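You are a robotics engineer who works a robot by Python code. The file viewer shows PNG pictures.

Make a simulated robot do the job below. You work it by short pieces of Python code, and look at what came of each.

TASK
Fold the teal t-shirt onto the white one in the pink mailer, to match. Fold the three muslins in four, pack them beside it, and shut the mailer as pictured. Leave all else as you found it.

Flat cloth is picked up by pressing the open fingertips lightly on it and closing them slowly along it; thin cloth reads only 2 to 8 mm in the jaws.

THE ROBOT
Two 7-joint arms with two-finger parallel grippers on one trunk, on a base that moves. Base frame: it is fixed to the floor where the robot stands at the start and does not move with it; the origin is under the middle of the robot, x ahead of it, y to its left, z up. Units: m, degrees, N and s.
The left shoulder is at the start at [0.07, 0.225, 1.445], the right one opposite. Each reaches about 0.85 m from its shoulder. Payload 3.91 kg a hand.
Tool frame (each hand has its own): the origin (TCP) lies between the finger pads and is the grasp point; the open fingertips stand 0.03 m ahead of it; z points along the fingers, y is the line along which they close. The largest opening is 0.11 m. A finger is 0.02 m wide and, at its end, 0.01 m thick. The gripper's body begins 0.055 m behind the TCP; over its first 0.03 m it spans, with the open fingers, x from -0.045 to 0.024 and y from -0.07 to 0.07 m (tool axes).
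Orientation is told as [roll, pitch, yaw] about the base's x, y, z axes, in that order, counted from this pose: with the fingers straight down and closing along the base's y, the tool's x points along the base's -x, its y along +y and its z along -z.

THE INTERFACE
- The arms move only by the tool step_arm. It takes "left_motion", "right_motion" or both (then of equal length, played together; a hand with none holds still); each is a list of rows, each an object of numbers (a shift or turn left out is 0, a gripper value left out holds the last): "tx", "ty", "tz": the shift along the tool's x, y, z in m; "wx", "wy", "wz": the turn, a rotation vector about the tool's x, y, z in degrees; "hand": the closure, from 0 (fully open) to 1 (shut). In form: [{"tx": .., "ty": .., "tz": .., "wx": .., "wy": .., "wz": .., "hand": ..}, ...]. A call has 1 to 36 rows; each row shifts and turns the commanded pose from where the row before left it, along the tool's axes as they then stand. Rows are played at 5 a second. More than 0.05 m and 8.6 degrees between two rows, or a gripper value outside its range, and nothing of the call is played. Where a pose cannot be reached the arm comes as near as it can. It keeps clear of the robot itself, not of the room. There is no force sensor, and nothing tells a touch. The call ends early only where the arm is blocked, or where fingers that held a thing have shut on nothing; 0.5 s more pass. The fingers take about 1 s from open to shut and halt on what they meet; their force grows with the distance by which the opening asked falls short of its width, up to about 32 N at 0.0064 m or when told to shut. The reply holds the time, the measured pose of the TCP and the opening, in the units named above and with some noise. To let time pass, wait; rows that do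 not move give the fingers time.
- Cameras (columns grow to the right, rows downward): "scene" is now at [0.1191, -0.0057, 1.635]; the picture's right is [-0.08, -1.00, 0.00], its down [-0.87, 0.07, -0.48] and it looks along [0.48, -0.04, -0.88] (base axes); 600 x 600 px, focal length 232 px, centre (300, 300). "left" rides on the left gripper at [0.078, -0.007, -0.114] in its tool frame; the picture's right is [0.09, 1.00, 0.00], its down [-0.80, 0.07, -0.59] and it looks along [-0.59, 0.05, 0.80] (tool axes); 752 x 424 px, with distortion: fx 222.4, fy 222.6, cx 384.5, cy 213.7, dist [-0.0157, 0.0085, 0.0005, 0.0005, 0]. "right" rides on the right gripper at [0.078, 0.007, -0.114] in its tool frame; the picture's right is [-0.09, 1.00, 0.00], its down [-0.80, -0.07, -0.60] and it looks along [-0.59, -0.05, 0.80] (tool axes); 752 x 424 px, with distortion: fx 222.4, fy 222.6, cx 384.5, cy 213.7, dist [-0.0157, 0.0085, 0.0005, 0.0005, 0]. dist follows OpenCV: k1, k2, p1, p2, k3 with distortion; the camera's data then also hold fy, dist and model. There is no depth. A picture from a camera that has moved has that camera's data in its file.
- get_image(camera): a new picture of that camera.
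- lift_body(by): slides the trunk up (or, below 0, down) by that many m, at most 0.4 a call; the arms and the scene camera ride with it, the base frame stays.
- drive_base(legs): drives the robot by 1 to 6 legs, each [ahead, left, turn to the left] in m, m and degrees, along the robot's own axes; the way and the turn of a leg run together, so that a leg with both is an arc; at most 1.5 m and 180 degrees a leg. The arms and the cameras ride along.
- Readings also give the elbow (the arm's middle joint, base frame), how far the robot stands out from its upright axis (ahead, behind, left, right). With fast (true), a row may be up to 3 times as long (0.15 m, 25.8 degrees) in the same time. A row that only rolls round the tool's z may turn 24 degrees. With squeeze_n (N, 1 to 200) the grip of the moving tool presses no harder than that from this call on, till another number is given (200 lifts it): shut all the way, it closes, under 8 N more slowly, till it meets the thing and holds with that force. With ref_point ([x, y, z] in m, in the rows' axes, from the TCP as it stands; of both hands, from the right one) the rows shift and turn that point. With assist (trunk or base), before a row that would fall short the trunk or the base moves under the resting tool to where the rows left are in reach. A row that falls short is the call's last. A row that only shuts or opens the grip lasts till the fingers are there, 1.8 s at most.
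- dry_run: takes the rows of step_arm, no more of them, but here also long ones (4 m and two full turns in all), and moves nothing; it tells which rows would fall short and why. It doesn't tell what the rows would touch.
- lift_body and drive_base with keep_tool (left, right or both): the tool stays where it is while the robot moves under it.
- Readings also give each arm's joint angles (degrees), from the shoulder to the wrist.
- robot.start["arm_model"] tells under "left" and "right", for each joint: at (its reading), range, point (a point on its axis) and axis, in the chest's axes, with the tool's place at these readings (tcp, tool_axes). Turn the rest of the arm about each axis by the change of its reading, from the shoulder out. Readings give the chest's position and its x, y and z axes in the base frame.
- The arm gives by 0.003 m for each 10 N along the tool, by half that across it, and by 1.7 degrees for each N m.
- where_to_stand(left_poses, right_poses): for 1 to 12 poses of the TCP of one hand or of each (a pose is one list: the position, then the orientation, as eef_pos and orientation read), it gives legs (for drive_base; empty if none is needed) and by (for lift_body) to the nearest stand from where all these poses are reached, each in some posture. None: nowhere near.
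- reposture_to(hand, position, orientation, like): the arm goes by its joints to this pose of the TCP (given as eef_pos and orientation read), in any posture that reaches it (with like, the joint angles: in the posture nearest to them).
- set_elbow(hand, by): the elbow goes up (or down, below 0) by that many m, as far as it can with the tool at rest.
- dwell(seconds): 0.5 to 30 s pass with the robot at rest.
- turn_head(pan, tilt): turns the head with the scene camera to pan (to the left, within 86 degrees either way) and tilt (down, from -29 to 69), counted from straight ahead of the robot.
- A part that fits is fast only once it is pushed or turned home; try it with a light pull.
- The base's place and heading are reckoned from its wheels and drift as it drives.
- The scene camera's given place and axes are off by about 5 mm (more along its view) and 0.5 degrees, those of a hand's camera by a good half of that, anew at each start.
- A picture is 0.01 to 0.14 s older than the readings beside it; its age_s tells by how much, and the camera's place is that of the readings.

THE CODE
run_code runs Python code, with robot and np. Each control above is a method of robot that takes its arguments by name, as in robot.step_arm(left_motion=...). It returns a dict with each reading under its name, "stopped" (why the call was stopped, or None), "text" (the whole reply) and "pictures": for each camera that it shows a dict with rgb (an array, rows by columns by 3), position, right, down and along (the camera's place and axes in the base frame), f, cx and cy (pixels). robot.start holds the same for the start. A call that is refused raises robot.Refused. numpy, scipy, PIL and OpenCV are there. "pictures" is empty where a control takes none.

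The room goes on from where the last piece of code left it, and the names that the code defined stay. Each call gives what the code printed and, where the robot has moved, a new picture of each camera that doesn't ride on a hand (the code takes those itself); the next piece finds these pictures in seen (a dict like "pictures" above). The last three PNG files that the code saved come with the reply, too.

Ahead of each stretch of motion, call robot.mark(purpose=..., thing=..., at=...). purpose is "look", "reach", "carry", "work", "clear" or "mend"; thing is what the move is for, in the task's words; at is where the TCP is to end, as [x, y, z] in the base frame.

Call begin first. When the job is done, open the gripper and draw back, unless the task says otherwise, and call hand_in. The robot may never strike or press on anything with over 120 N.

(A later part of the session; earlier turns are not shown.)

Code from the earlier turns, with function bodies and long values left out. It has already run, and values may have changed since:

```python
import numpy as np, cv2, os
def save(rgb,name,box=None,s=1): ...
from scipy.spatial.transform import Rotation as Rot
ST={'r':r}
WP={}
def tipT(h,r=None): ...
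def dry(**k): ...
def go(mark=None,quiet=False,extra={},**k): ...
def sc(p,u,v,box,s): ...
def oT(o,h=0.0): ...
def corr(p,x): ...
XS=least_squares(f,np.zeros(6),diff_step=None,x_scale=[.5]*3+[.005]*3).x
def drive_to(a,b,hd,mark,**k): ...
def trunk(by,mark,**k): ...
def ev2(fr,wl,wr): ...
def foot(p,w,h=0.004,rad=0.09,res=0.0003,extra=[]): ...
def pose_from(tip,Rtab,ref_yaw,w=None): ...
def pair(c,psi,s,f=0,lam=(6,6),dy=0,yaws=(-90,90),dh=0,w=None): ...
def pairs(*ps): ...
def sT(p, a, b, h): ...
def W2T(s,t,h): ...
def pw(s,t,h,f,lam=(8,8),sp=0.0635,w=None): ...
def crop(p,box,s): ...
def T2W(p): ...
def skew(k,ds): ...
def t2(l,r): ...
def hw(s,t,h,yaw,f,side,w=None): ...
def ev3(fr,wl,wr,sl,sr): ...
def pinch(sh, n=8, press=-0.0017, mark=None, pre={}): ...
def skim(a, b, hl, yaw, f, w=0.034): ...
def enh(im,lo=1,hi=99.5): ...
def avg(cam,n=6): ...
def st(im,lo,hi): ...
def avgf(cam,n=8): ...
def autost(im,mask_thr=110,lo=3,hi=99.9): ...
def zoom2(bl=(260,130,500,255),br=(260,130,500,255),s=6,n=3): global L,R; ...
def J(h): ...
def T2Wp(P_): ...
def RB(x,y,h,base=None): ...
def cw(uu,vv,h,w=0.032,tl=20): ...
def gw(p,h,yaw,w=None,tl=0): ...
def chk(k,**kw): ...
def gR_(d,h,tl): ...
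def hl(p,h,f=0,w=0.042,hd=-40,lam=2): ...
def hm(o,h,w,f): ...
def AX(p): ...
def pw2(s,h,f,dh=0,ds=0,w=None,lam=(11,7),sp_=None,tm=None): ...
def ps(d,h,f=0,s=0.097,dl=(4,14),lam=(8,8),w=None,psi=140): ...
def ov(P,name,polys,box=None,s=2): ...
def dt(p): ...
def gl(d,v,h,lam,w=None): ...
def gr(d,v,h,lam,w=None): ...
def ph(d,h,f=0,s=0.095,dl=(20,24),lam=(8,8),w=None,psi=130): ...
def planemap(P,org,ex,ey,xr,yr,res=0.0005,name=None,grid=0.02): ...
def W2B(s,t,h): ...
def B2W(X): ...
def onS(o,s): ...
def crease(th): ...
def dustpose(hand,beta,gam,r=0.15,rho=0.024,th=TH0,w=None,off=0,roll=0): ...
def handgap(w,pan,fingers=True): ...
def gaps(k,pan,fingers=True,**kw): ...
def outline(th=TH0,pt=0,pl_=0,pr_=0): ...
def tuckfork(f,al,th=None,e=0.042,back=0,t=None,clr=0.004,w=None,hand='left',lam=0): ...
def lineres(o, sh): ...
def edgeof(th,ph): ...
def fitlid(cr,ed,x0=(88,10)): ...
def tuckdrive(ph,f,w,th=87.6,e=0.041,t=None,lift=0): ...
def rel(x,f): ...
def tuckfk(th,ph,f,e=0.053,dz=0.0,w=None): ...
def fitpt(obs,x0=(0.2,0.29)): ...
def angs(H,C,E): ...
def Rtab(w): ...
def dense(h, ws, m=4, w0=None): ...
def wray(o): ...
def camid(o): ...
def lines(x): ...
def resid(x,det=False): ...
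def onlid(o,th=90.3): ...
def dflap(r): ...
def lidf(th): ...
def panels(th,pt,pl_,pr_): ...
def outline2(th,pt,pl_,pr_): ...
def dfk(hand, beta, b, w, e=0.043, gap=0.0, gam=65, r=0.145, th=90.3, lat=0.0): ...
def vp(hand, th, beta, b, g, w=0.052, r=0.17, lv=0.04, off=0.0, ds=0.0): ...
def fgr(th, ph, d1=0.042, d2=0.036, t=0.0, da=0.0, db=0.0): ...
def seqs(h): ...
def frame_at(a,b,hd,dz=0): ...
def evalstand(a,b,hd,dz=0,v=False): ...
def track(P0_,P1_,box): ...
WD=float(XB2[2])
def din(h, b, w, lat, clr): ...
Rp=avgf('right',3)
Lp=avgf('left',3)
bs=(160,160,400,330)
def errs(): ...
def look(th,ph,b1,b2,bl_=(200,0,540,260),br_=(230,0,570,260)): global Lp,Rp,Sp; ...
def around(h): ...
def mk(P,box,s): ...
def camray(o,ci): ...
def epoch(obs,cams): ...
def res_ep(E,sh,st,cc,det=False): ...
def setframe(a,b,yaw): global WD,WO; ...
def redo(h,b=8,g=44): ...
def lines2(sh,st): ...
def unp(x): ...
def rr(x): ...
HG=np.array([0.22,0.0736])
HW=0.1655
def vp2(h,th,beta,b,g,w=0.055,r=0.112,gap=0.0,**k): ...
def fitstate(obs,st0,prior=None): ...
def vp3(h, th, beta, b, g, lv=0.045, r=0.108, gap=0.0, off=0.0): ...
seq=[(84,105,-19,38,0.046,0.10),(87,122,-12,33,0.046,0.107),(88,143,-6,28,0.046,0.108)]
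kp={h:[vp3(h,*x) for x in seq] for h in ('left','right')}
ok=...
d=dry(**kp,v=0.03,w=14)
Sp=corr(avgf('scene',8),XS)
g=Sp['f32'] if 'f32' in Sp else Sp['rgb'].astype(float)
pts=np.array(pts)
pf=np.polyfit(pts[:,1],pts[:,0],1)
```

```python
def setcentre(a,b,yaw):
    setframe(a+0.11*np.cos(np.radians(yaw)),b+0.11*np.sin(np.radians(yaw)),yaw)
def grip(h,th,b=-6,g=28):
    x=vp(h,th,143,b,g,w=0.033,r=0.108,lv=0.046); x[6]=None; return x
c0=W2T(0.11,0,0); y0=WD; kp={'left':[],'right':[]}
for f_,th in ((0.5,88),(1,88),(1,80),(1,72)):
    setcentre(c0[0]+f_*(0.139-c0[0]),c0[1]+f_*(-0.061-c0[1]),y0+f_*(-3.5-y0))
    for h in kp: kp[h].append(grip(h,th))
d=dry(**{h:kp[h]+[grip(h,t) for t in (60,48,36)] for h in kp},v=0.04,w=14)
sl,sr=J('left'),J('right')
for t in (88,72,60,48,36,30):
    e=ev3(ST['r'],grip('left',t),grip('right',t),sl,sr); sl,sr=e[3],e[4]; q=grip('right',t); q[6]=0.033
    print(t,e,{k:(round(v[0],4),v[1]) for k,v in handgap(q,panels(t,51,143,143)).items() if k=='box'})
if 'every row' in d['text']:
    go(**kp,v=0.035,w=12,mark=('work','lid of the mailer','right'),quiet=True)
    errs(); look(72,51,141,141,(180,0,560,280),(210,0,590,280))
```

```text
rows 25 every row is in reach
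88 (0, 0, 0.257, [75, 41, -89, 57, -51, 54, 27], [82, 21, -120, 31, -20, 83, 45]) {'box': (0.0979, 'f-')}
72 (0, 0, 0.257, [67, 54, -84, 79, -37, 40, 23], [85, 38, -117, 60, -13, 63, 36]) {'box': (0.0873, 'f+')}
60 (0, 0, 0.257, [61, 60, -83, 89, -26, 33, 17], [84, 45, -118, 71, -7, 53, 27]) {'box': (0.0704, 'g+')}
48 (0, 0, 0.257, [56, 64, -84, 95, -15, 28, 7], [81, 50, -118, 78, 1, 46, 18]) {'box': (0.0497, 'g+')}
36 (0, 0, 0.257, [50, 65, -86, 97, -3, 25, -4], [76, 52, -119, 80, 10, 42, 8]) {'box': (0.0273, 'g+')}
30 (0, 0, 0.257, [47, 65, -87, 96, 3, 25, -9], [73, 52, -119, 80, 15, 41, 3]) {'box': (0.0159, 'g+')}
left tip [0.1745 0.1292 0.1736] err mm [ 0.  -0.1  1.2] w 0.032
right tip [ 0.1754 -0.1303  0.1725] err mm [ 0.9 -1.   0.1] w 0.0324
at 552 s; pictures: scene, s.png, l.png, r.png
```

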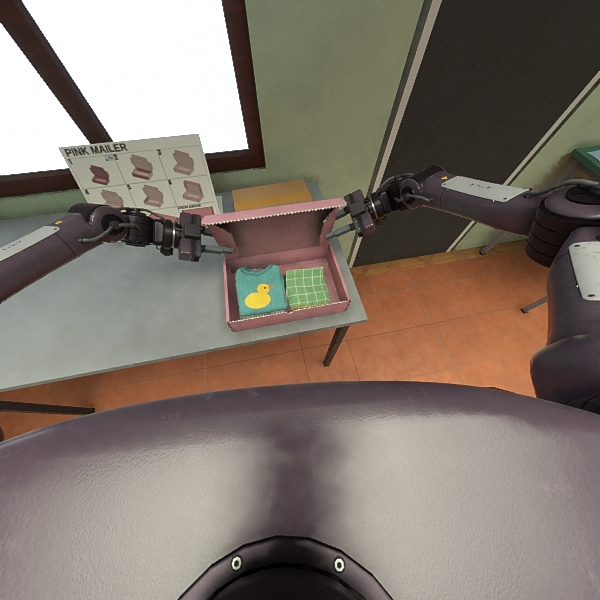

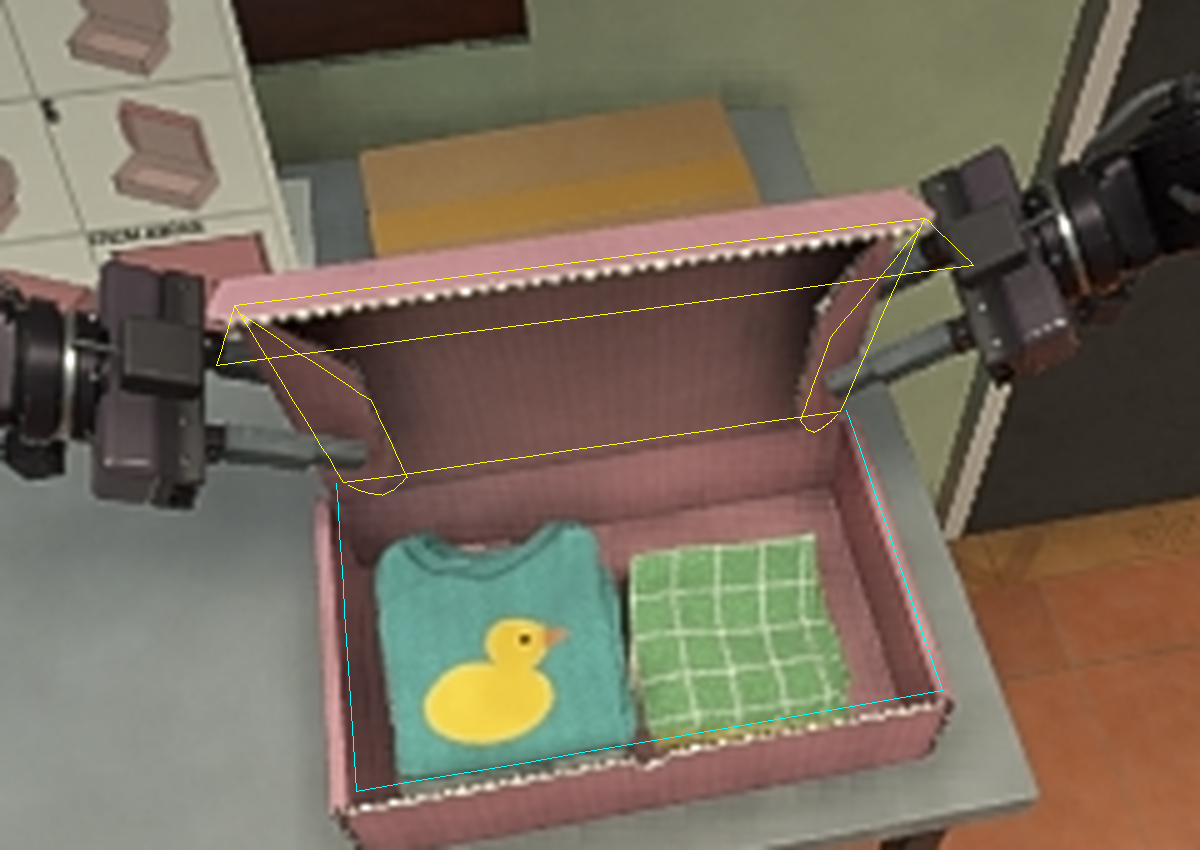

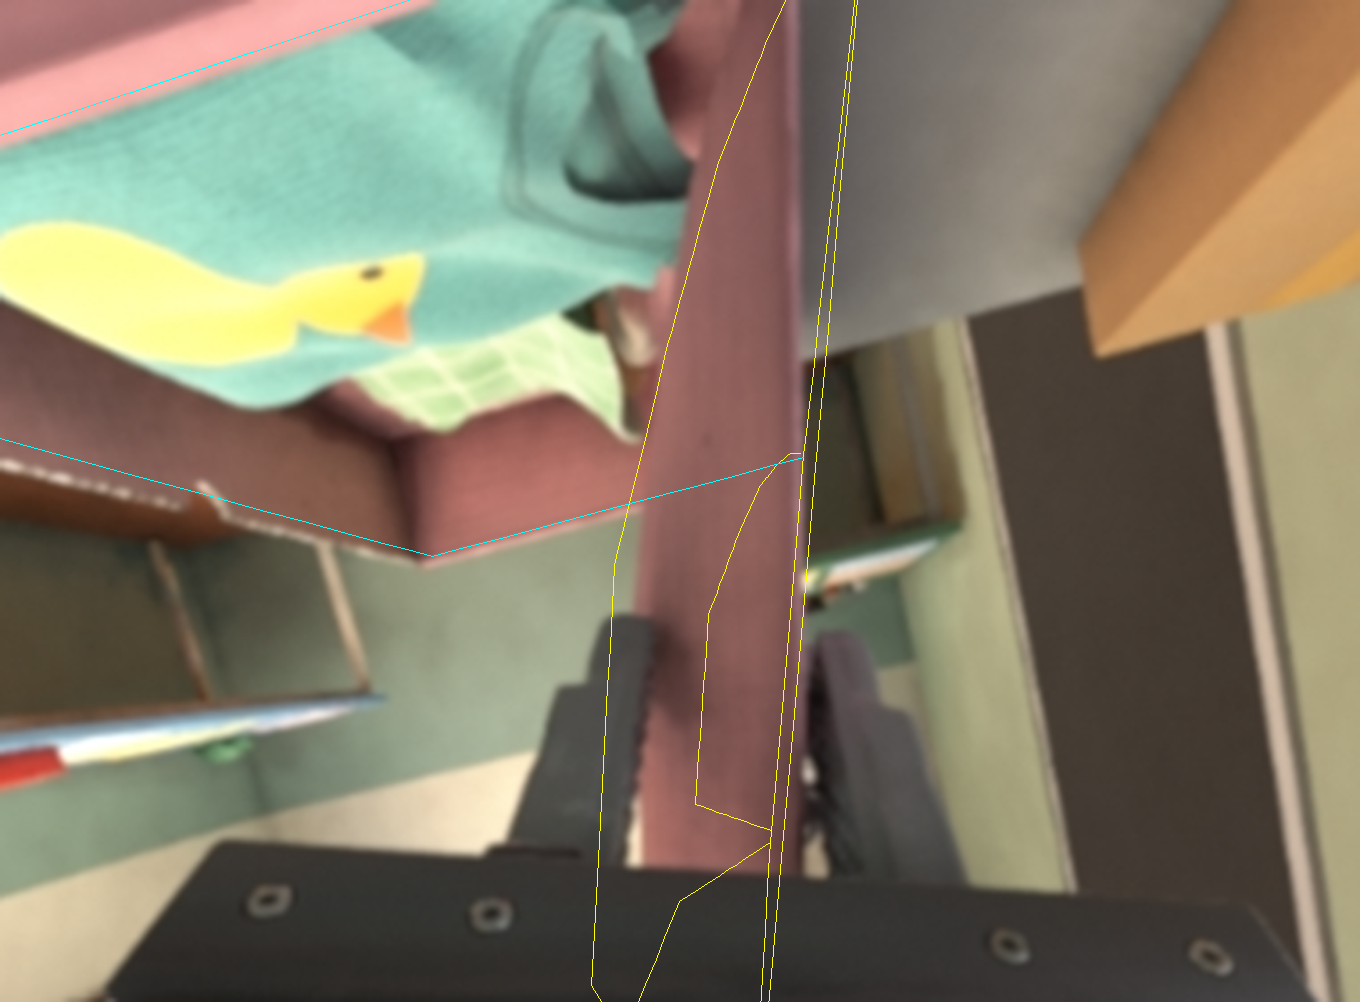

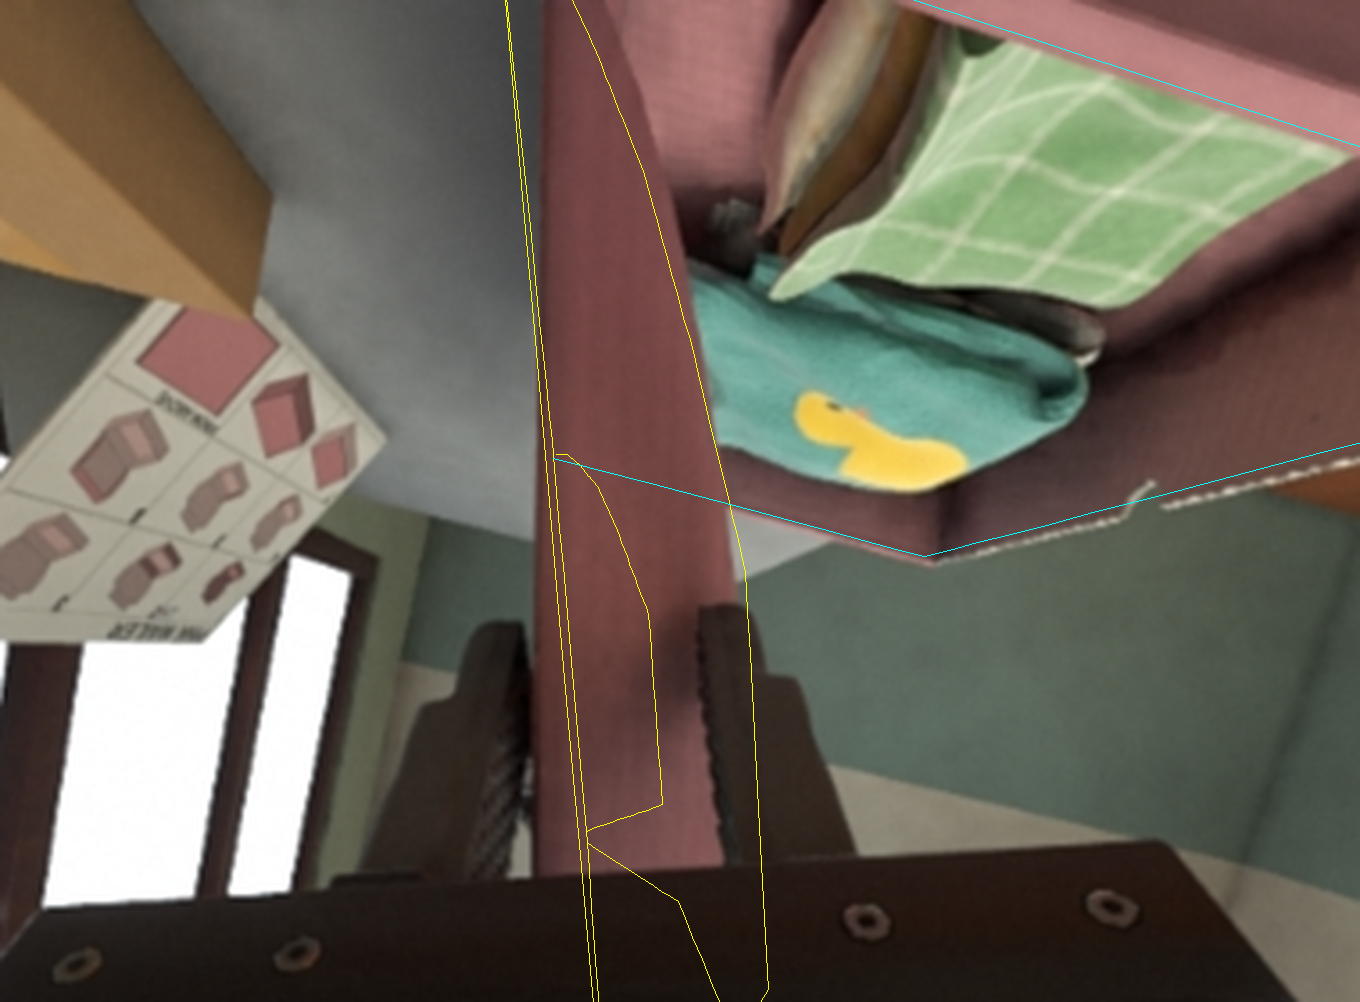

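```python
kp={h:[grip(h,t) for t in (62,52)] for h in ('left','right')}
go(**kp,v=0.035,w=14,mark=('work','lid of the mailer','right'),quiet=True)
errs(); bs=(160,170,400,350); look(52,51,141,141,(180,0,560,280),(210,0,590,280))
```

```text
left tip [0.1425 0.1286 0.1524] err mm [-1.  -0.7  1.5] w 0.032
right tip [ 0.1436 -0.1304  0.1516] err mm [ 0.1 -1.1  0.7] w 0.0324
at 554 s; pictures: scene, s.png, l.png, r.png
```

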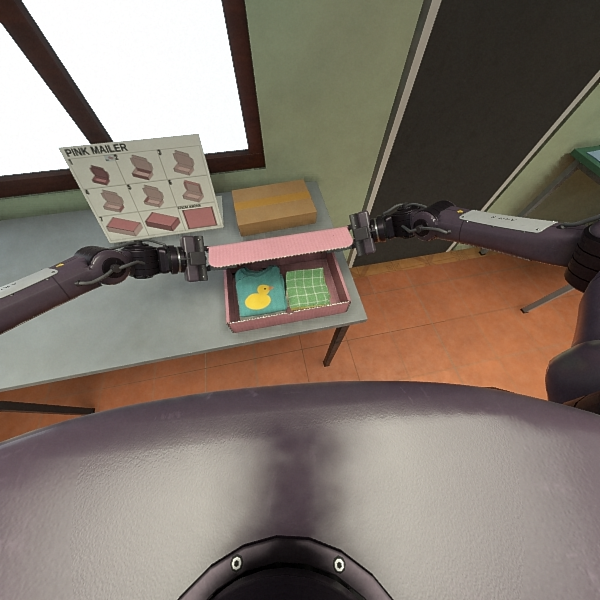

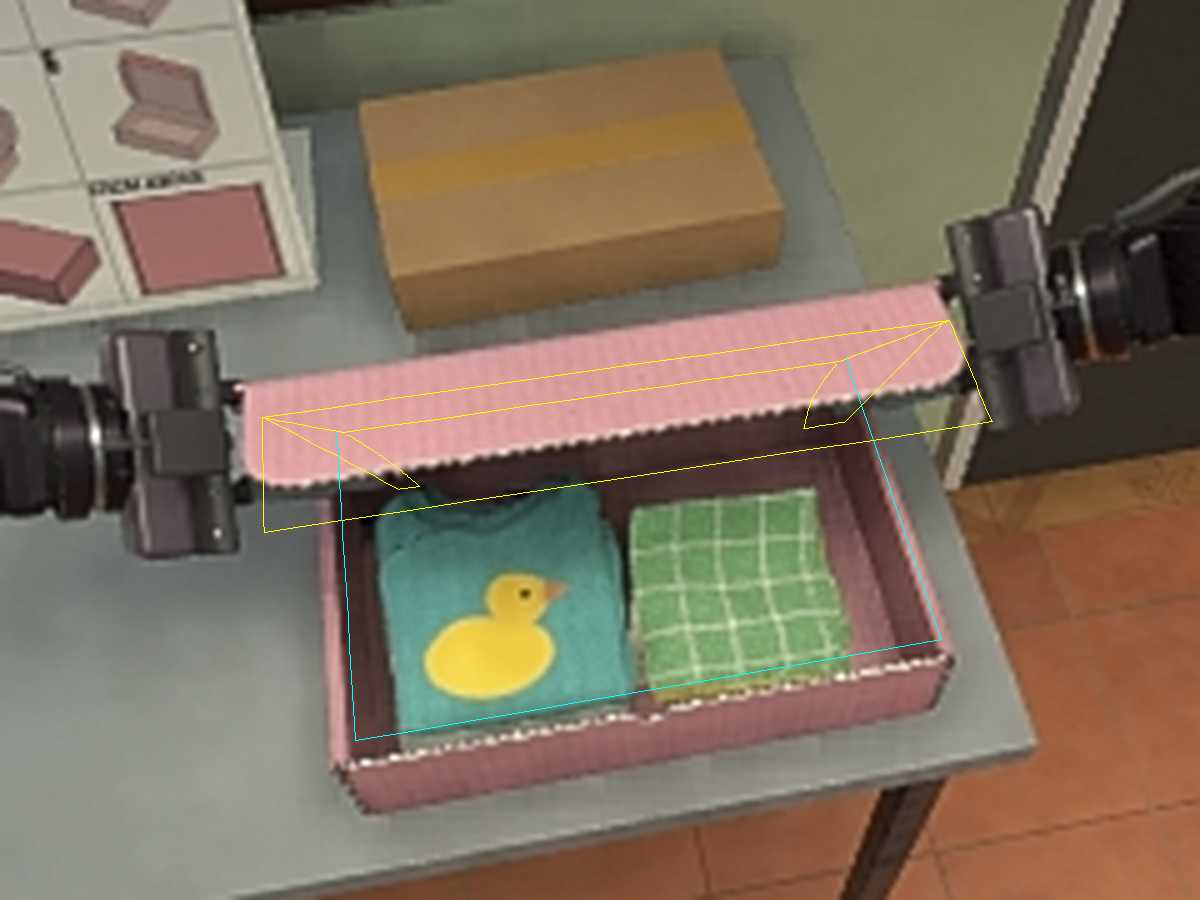

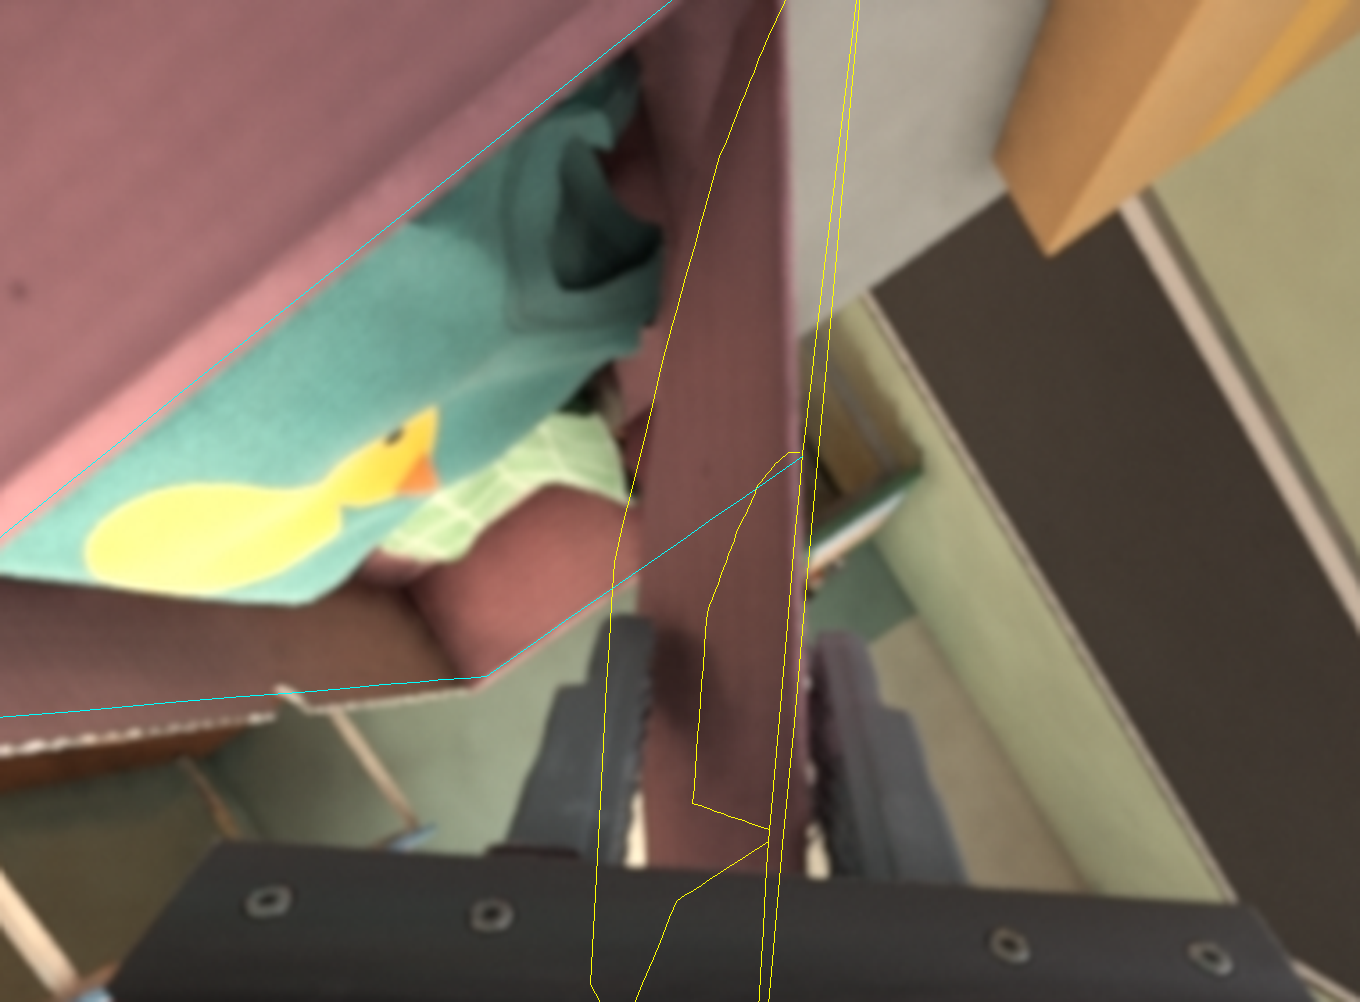

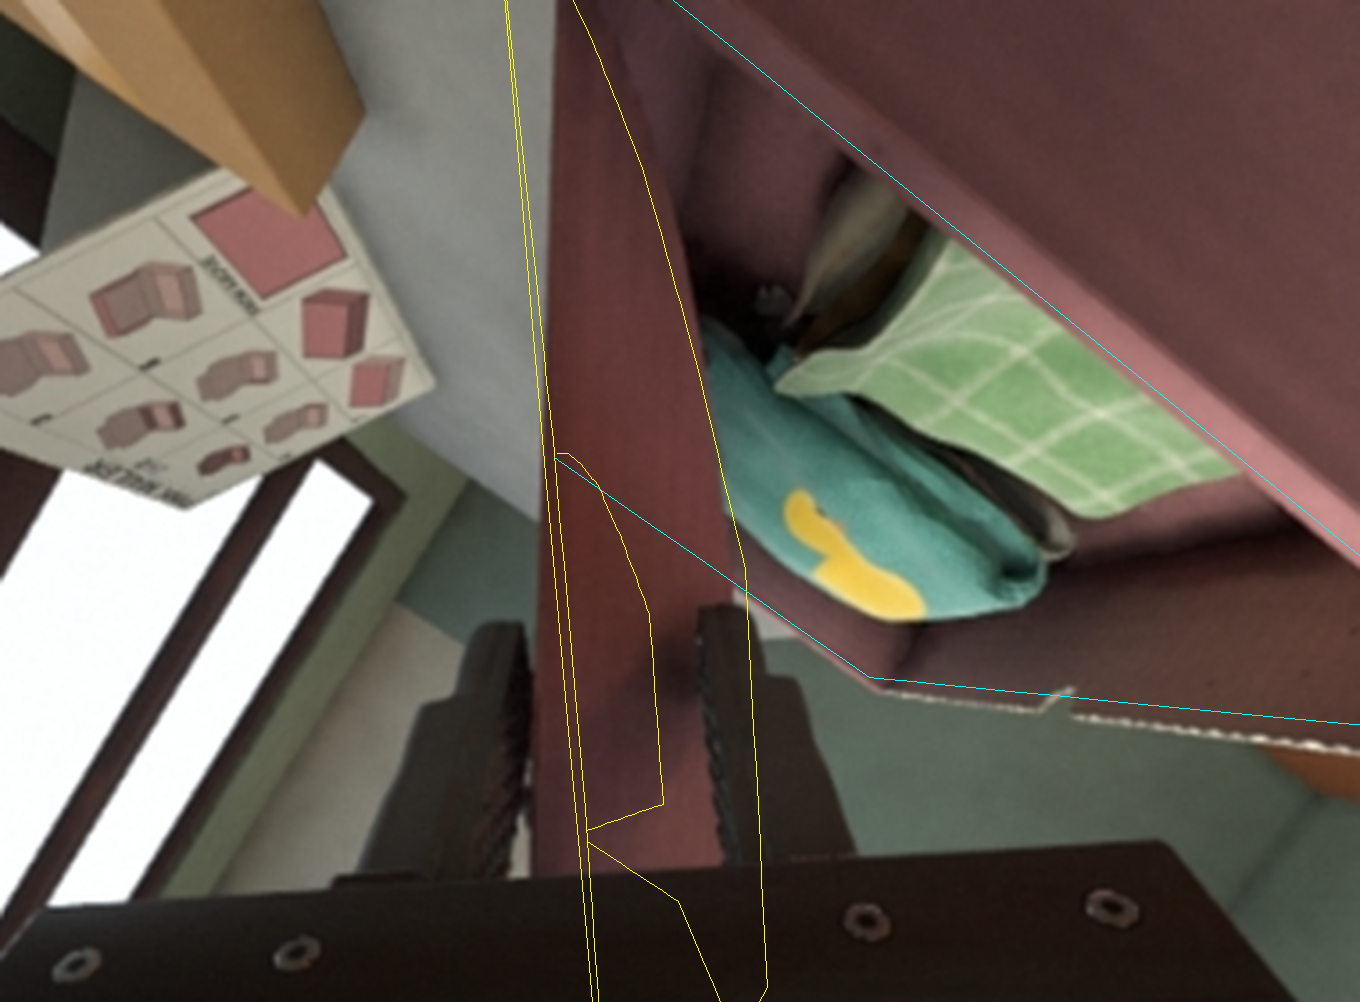

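```python
l=mk(Lp,(180,0,560,280),1360/380); r_=mk(Rp,(210,0,590,280),1360/380); s_=mk(Sp,bs,5)
OBS4={'rli':l((0,545),(330,290),(640,40))+r_((740,595),(875,688)),'front':l((20,748),(250,718),(470,686))+r_((890,693),(1100,718),(1350,747))+s_((370,763),(600,722),(930,662)),
 'rri':l((490,685),(620,592))+r_((700,25),(1000,280),(1355,575)),'dcl_o':l((786,10),(797,350),(806,850)),'dcr_o':r_((556,10),(542,450),(530,860)),
 'tc_o':s_((280,377),(600,330),(900,287)),'te':s_((320,482),(600,432),(900,388)),'rlo':s_((320,520),(332,760)),'rro':s_((895,460),(955,650))}
hc=W2T(0.208,0,0)
S4=fitstate(OBS4,[hc[0],hc[1],WD,58,143,143,51])
setframe(*S4[:3]); print('centre',W2T(0.11,0,0))
def relgrip(th):
    for h in ('left','right'):
        p=T2W(tipT(h)); H,ell,nn=lidf(th); Rm=Rot.from_euler('z',-WD,degrees=True).as_matrix()@Rtab(WP[h]); w=ST['r'][h+'_gripper_width']
        for sg in (1,-1):
            q=p+sg*w/2*Rm[:,1]-H; print(h,'r',round(q@ell,4),'v',round(q@nn,4),'u',round(abs(q[1])-HW,4))
relgrip(S4[3])
print('carton near face',T2W(oT(sc(Sp,410,330,bs,5))),T2W(oT(sc(Sp,780,266,bs,5))),'top',T2W(oT(sc(Sp,395,275,bs,5),0.06)))
```

```text
state [  0.2339  -0.0623  -3.3527  58.7416 143.     143.      50.7757] sd [ 0.0006  0.0007  0.1551  0.2588 50.     50.      1.6556]
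{'rli': [0.7, -0.0, 0.5, 2.0, 1.2], 'front': [-1.4, -1.7, -4.4, -0.5, -1.4, -2.0, -0.2, 0.2, 0.1], 'rri': [-4.6, -3.2, -1.4, -0.0, 0.9], 'dcl_o': [-0.8, -0.4, -0.9], 'dcr_o': [0.8, 0.6, 0.4], 'tc_o': [-0.7, -0.9, -0.5], 'te': [1.5, -1.2, -0.1], 'rlo': [-0.4, 0.7], 'rro': [-4.2, -0.0]}
centre [ 0.12410377 -0.05589255  0.        ]
left r 0.1014 v -0.0037 u -0.0429
left r 0.0977 v 0.0279 u -0.0395
right r 0.0967 v 0.0281 u -0.0291
right r 0.1005 v -0.0039 u -0.0325
carton near face [0.3913 0.1212 0.    ] [ 0.4053 -0.1743  0.    ] top [0.386  0.1199 0.06  ]
at 554 s; pictures: none, as the robot has not moved
```

```python
def about_hinge(w,dth,shift=(0,0,0)):
    Rz=Rot.from_euler('z',WD,degrees=True).as_matrix(); Ry=Rot.from_euler('y',dth,degrees=True).as_matrix(); H=np.array([HG[0],0,HG[1]])
    p=H+Ry@(np.array(T2W(w[:3]))-H)+np.array(shift)
    return pose_from(W2T(*p),Rz@Ry@Rz.T@Rtab(w),w[3],None)
kp={h:[about_hinge(WP[h],d_) for d_ in (-7,-13,-19.5)] for h in ('left','right')}
for h in kp:
    q=list(kp[h][-1]); q[6]=0.032; print(h,T2W(q[:3]),{k:(round(v[0],4),v[1]) for k,v in handgap(q,panels(39.2,51,143,143)).items() if k in('box','tuck')})
d=dry(**kp,v=0.035,w=14)
if 'every row' in d['text']:
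    go(**kp,v=0.035,w=14,mark=('work','lid of the mailer','right'),quiet=True)
    errs(); look(39.5,51,141,141,(150,0,560,300),(210,0,620,300))
```

```text
left [0.1367 0.1249 0.1261] {'tuck': (0.04, 'rail'), 'box': (0.0275, 'g-')}
right [ 0.136  -0.1336  0.1259] {'tuck': (0.0434, 'rail'), 'box': (0.0246, 'g+')}
rows 8 every row is in reach
left tip [0.1358 0.1245 0.1271] err mm [-0.9 -0.4  1. ] w 0.032
right tip [ 0.1364 -0.1348  0.1261] err mm [ 0.4 -1.2  0.2] w 0.0324
at 556 s; pictures: scene, s.png, l.png, r.png
```

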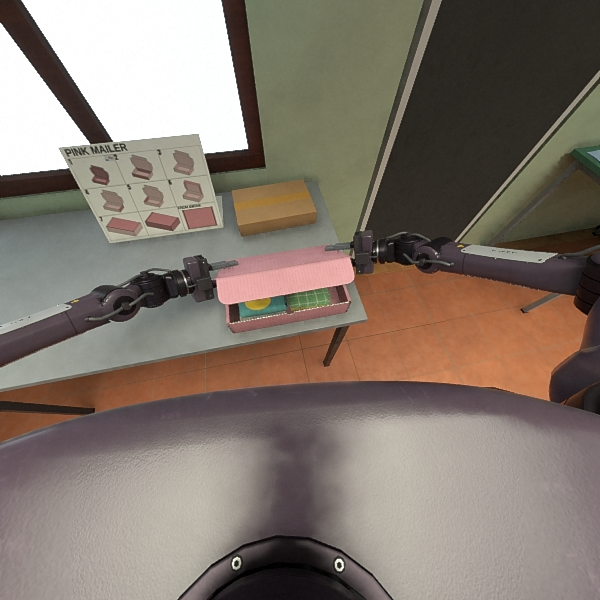

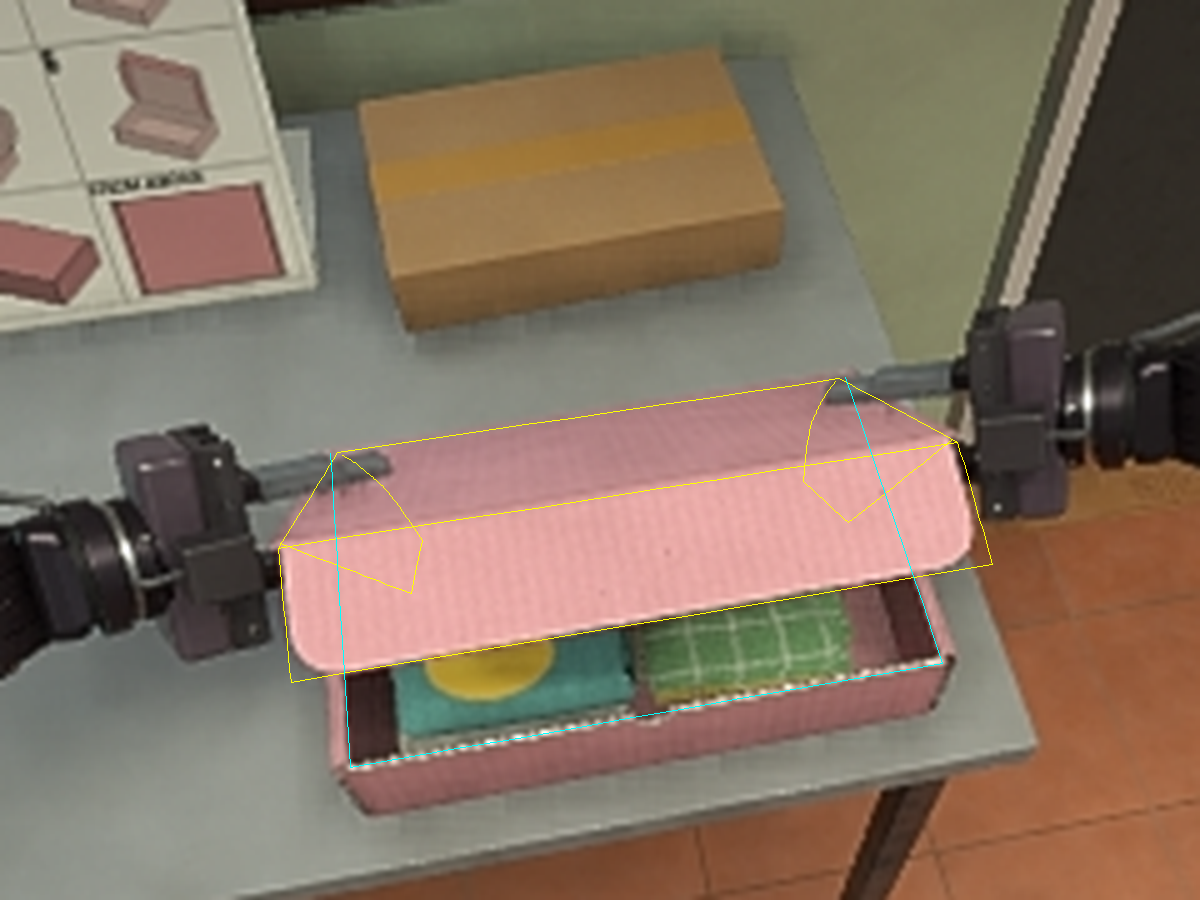

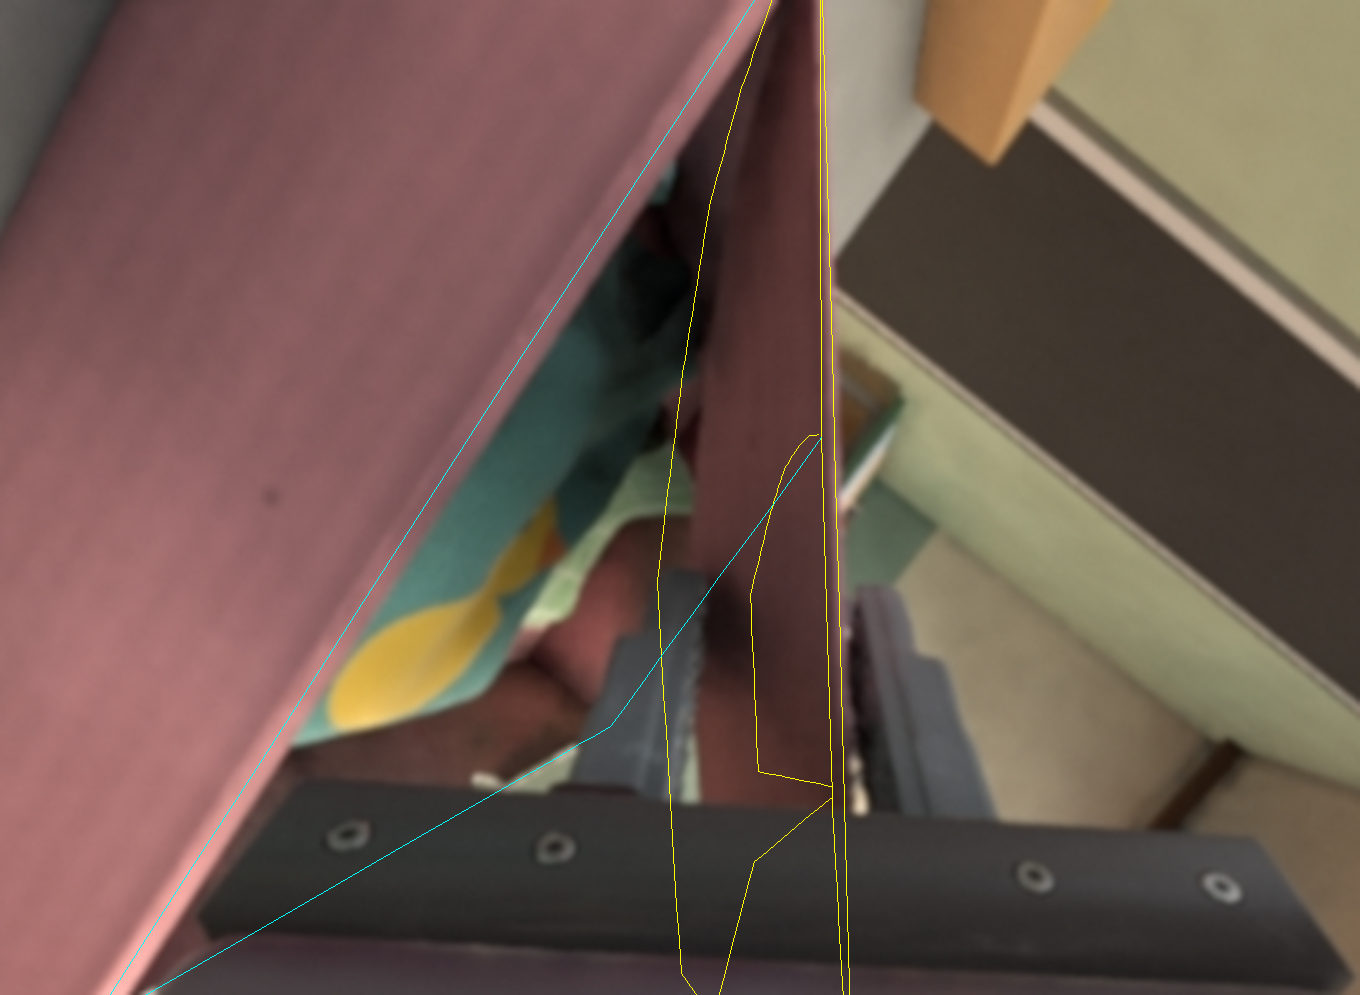

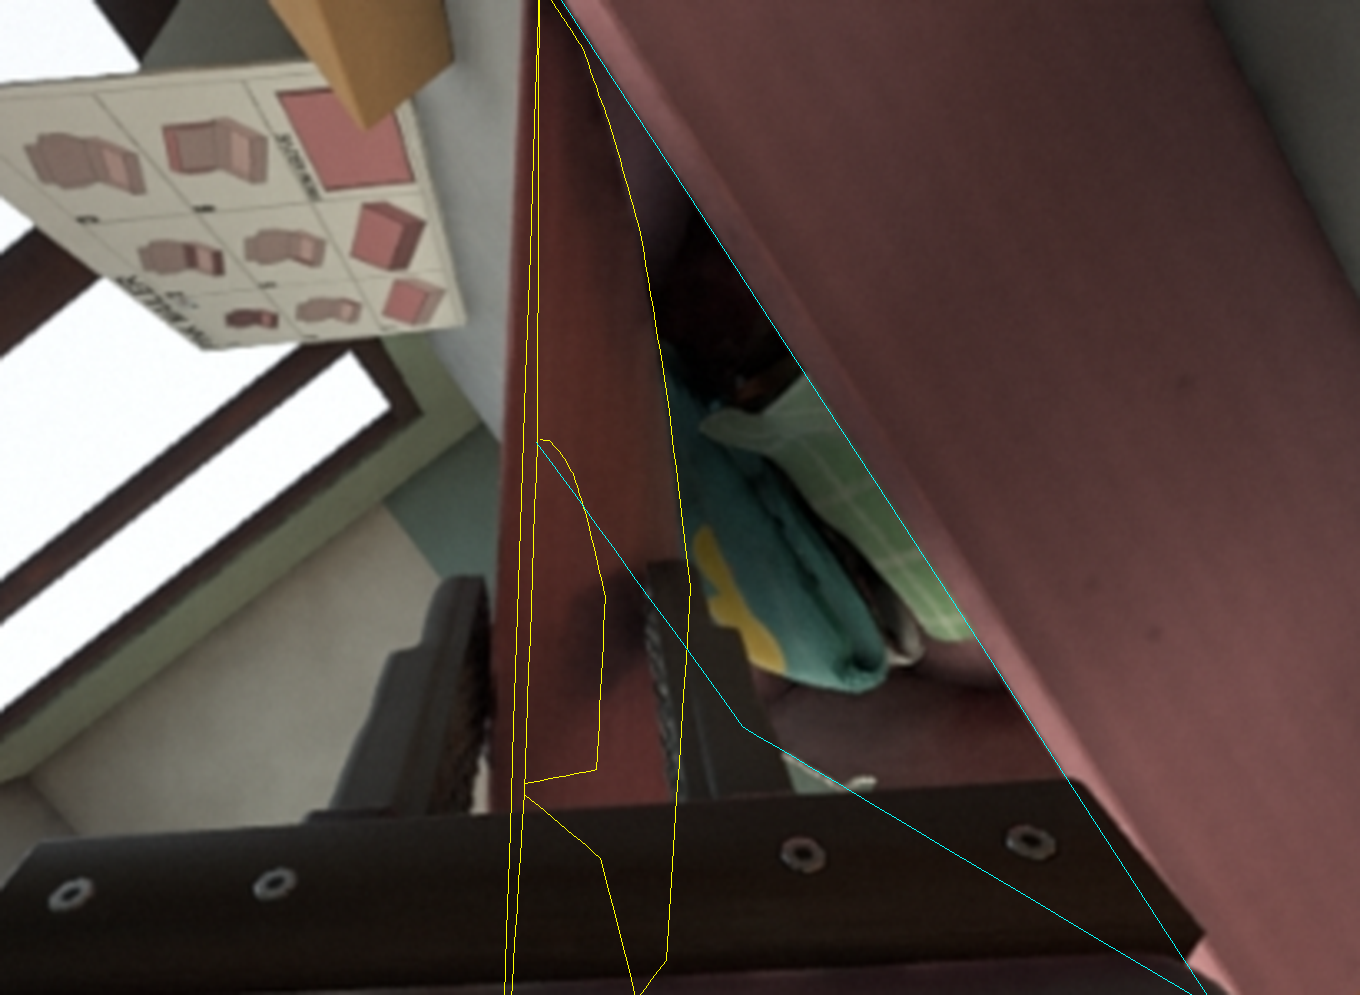

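```python
WP['left'][6]=0.032; TH_=39.8
relgrip(TH_)
rl=[vp3('left',TH_,128,-7,28,lv=0.047,r=0.10,gap=0.001),vp3('left',TH_,108,-8,28,lv=0.043,r=0.104,gap=0.002),vp3('left',TH_,90,-10,28,lv=0.040,r=0.112,gap=0.003)]
x=vp3('left',TH_,90,-12,28,lv=0.036,r=0.125,gap=0.009,off=0.03); x[6]=rl[-1][6]; rl.append(x)
for q,be in zip(rl,(128,108,90,88)): print(T2W(q[:3]),np.round(q[3:],3),{k:(round(v[0],4),v[1]) for k,v in handgap(q,panels(TH_,51,be,143)).items() if k!='dr'})
gaps(dict(left=rl),{'box':panels(TH_,51,90,143)['box']},v=0.04,w=14)
d=dry(left=rl,v=0.04,w=14)
```

```text
left r 0.101 v -0.003 u -0.0427
left r 0.0969 v 0.0286 u -0.0393
right r 0.0958 v 0.0292 u -0.029
right r 0.0999 v -0.0028 u -0.0324
[0.1324 0.1375 0.1246] [-110.563   32.066  -63.117    0.043] {'lid': (0.004, 'f+'), 'tuck': (0.0461, 'rail'), 'dl': (0.0011, 'f-'), 'box': (0.0215, 'g-')}
[0.1287 0.154  0.1265] [-112.64    30.261  -62.792    0.047] {'lid': (0.0052, 'f+'), 'tuck': (0.0534, 'rail'), 'dl': (0.0014, 'f-'), 'box': (0.0212, 'f-')}
[0.1238 0.1672 0.1331] [-116.653   26.793  -62.055    0.046] {'lid': (0.0061, 'f+'), 'tuck': (0.0595, 'rail'), 'dl': (0.0015, 'f-'), 'box': (0.0275, 'f-')}
[0.1171 0.1961 0.1453] [-120.465   23.529  -61.211    0.046] {'lid': (0.0238, 'f+'), 'tuck': (0.0829, 'rail'), 'dl': (0.0238, 'f+'), 'box': (0.0486, 'f-')}
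left 12 {'box': (0.0216, 'g-', 3)}
rows 12 every row is in reach
at 556 s; pictures: scene
```

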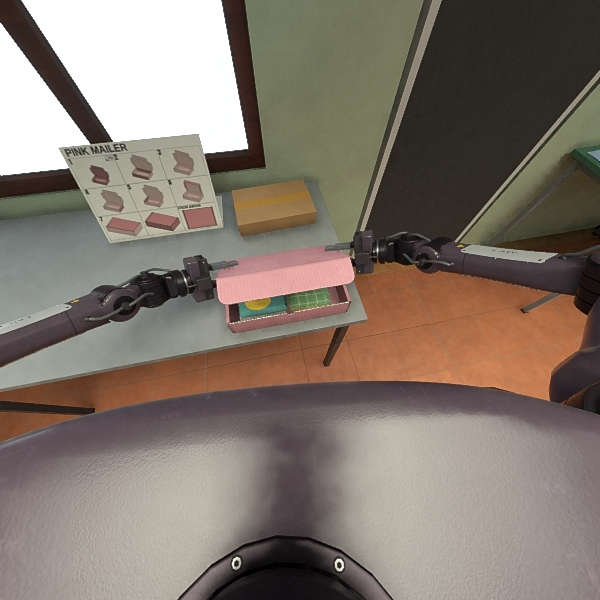

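```python
go(left=rl,v=0.035,w=14,mark=('clear','left dust flap of the mailer','left'),quiet=True)
errs(); look(40,51,88,141,(150,0,560,300),(210,0,620,300))
```

```text
left tip [0.1163 0.1959 0.1462] err mm [-0.8 -0.2  0.9] w 0.0472
right tip [ 0.1366 -0.1345  0.1266] err mm [ 0.6 -0.9  0.7] w 0.0328
at 559 s; pictures: scene, s.png, l.png, r.png
```

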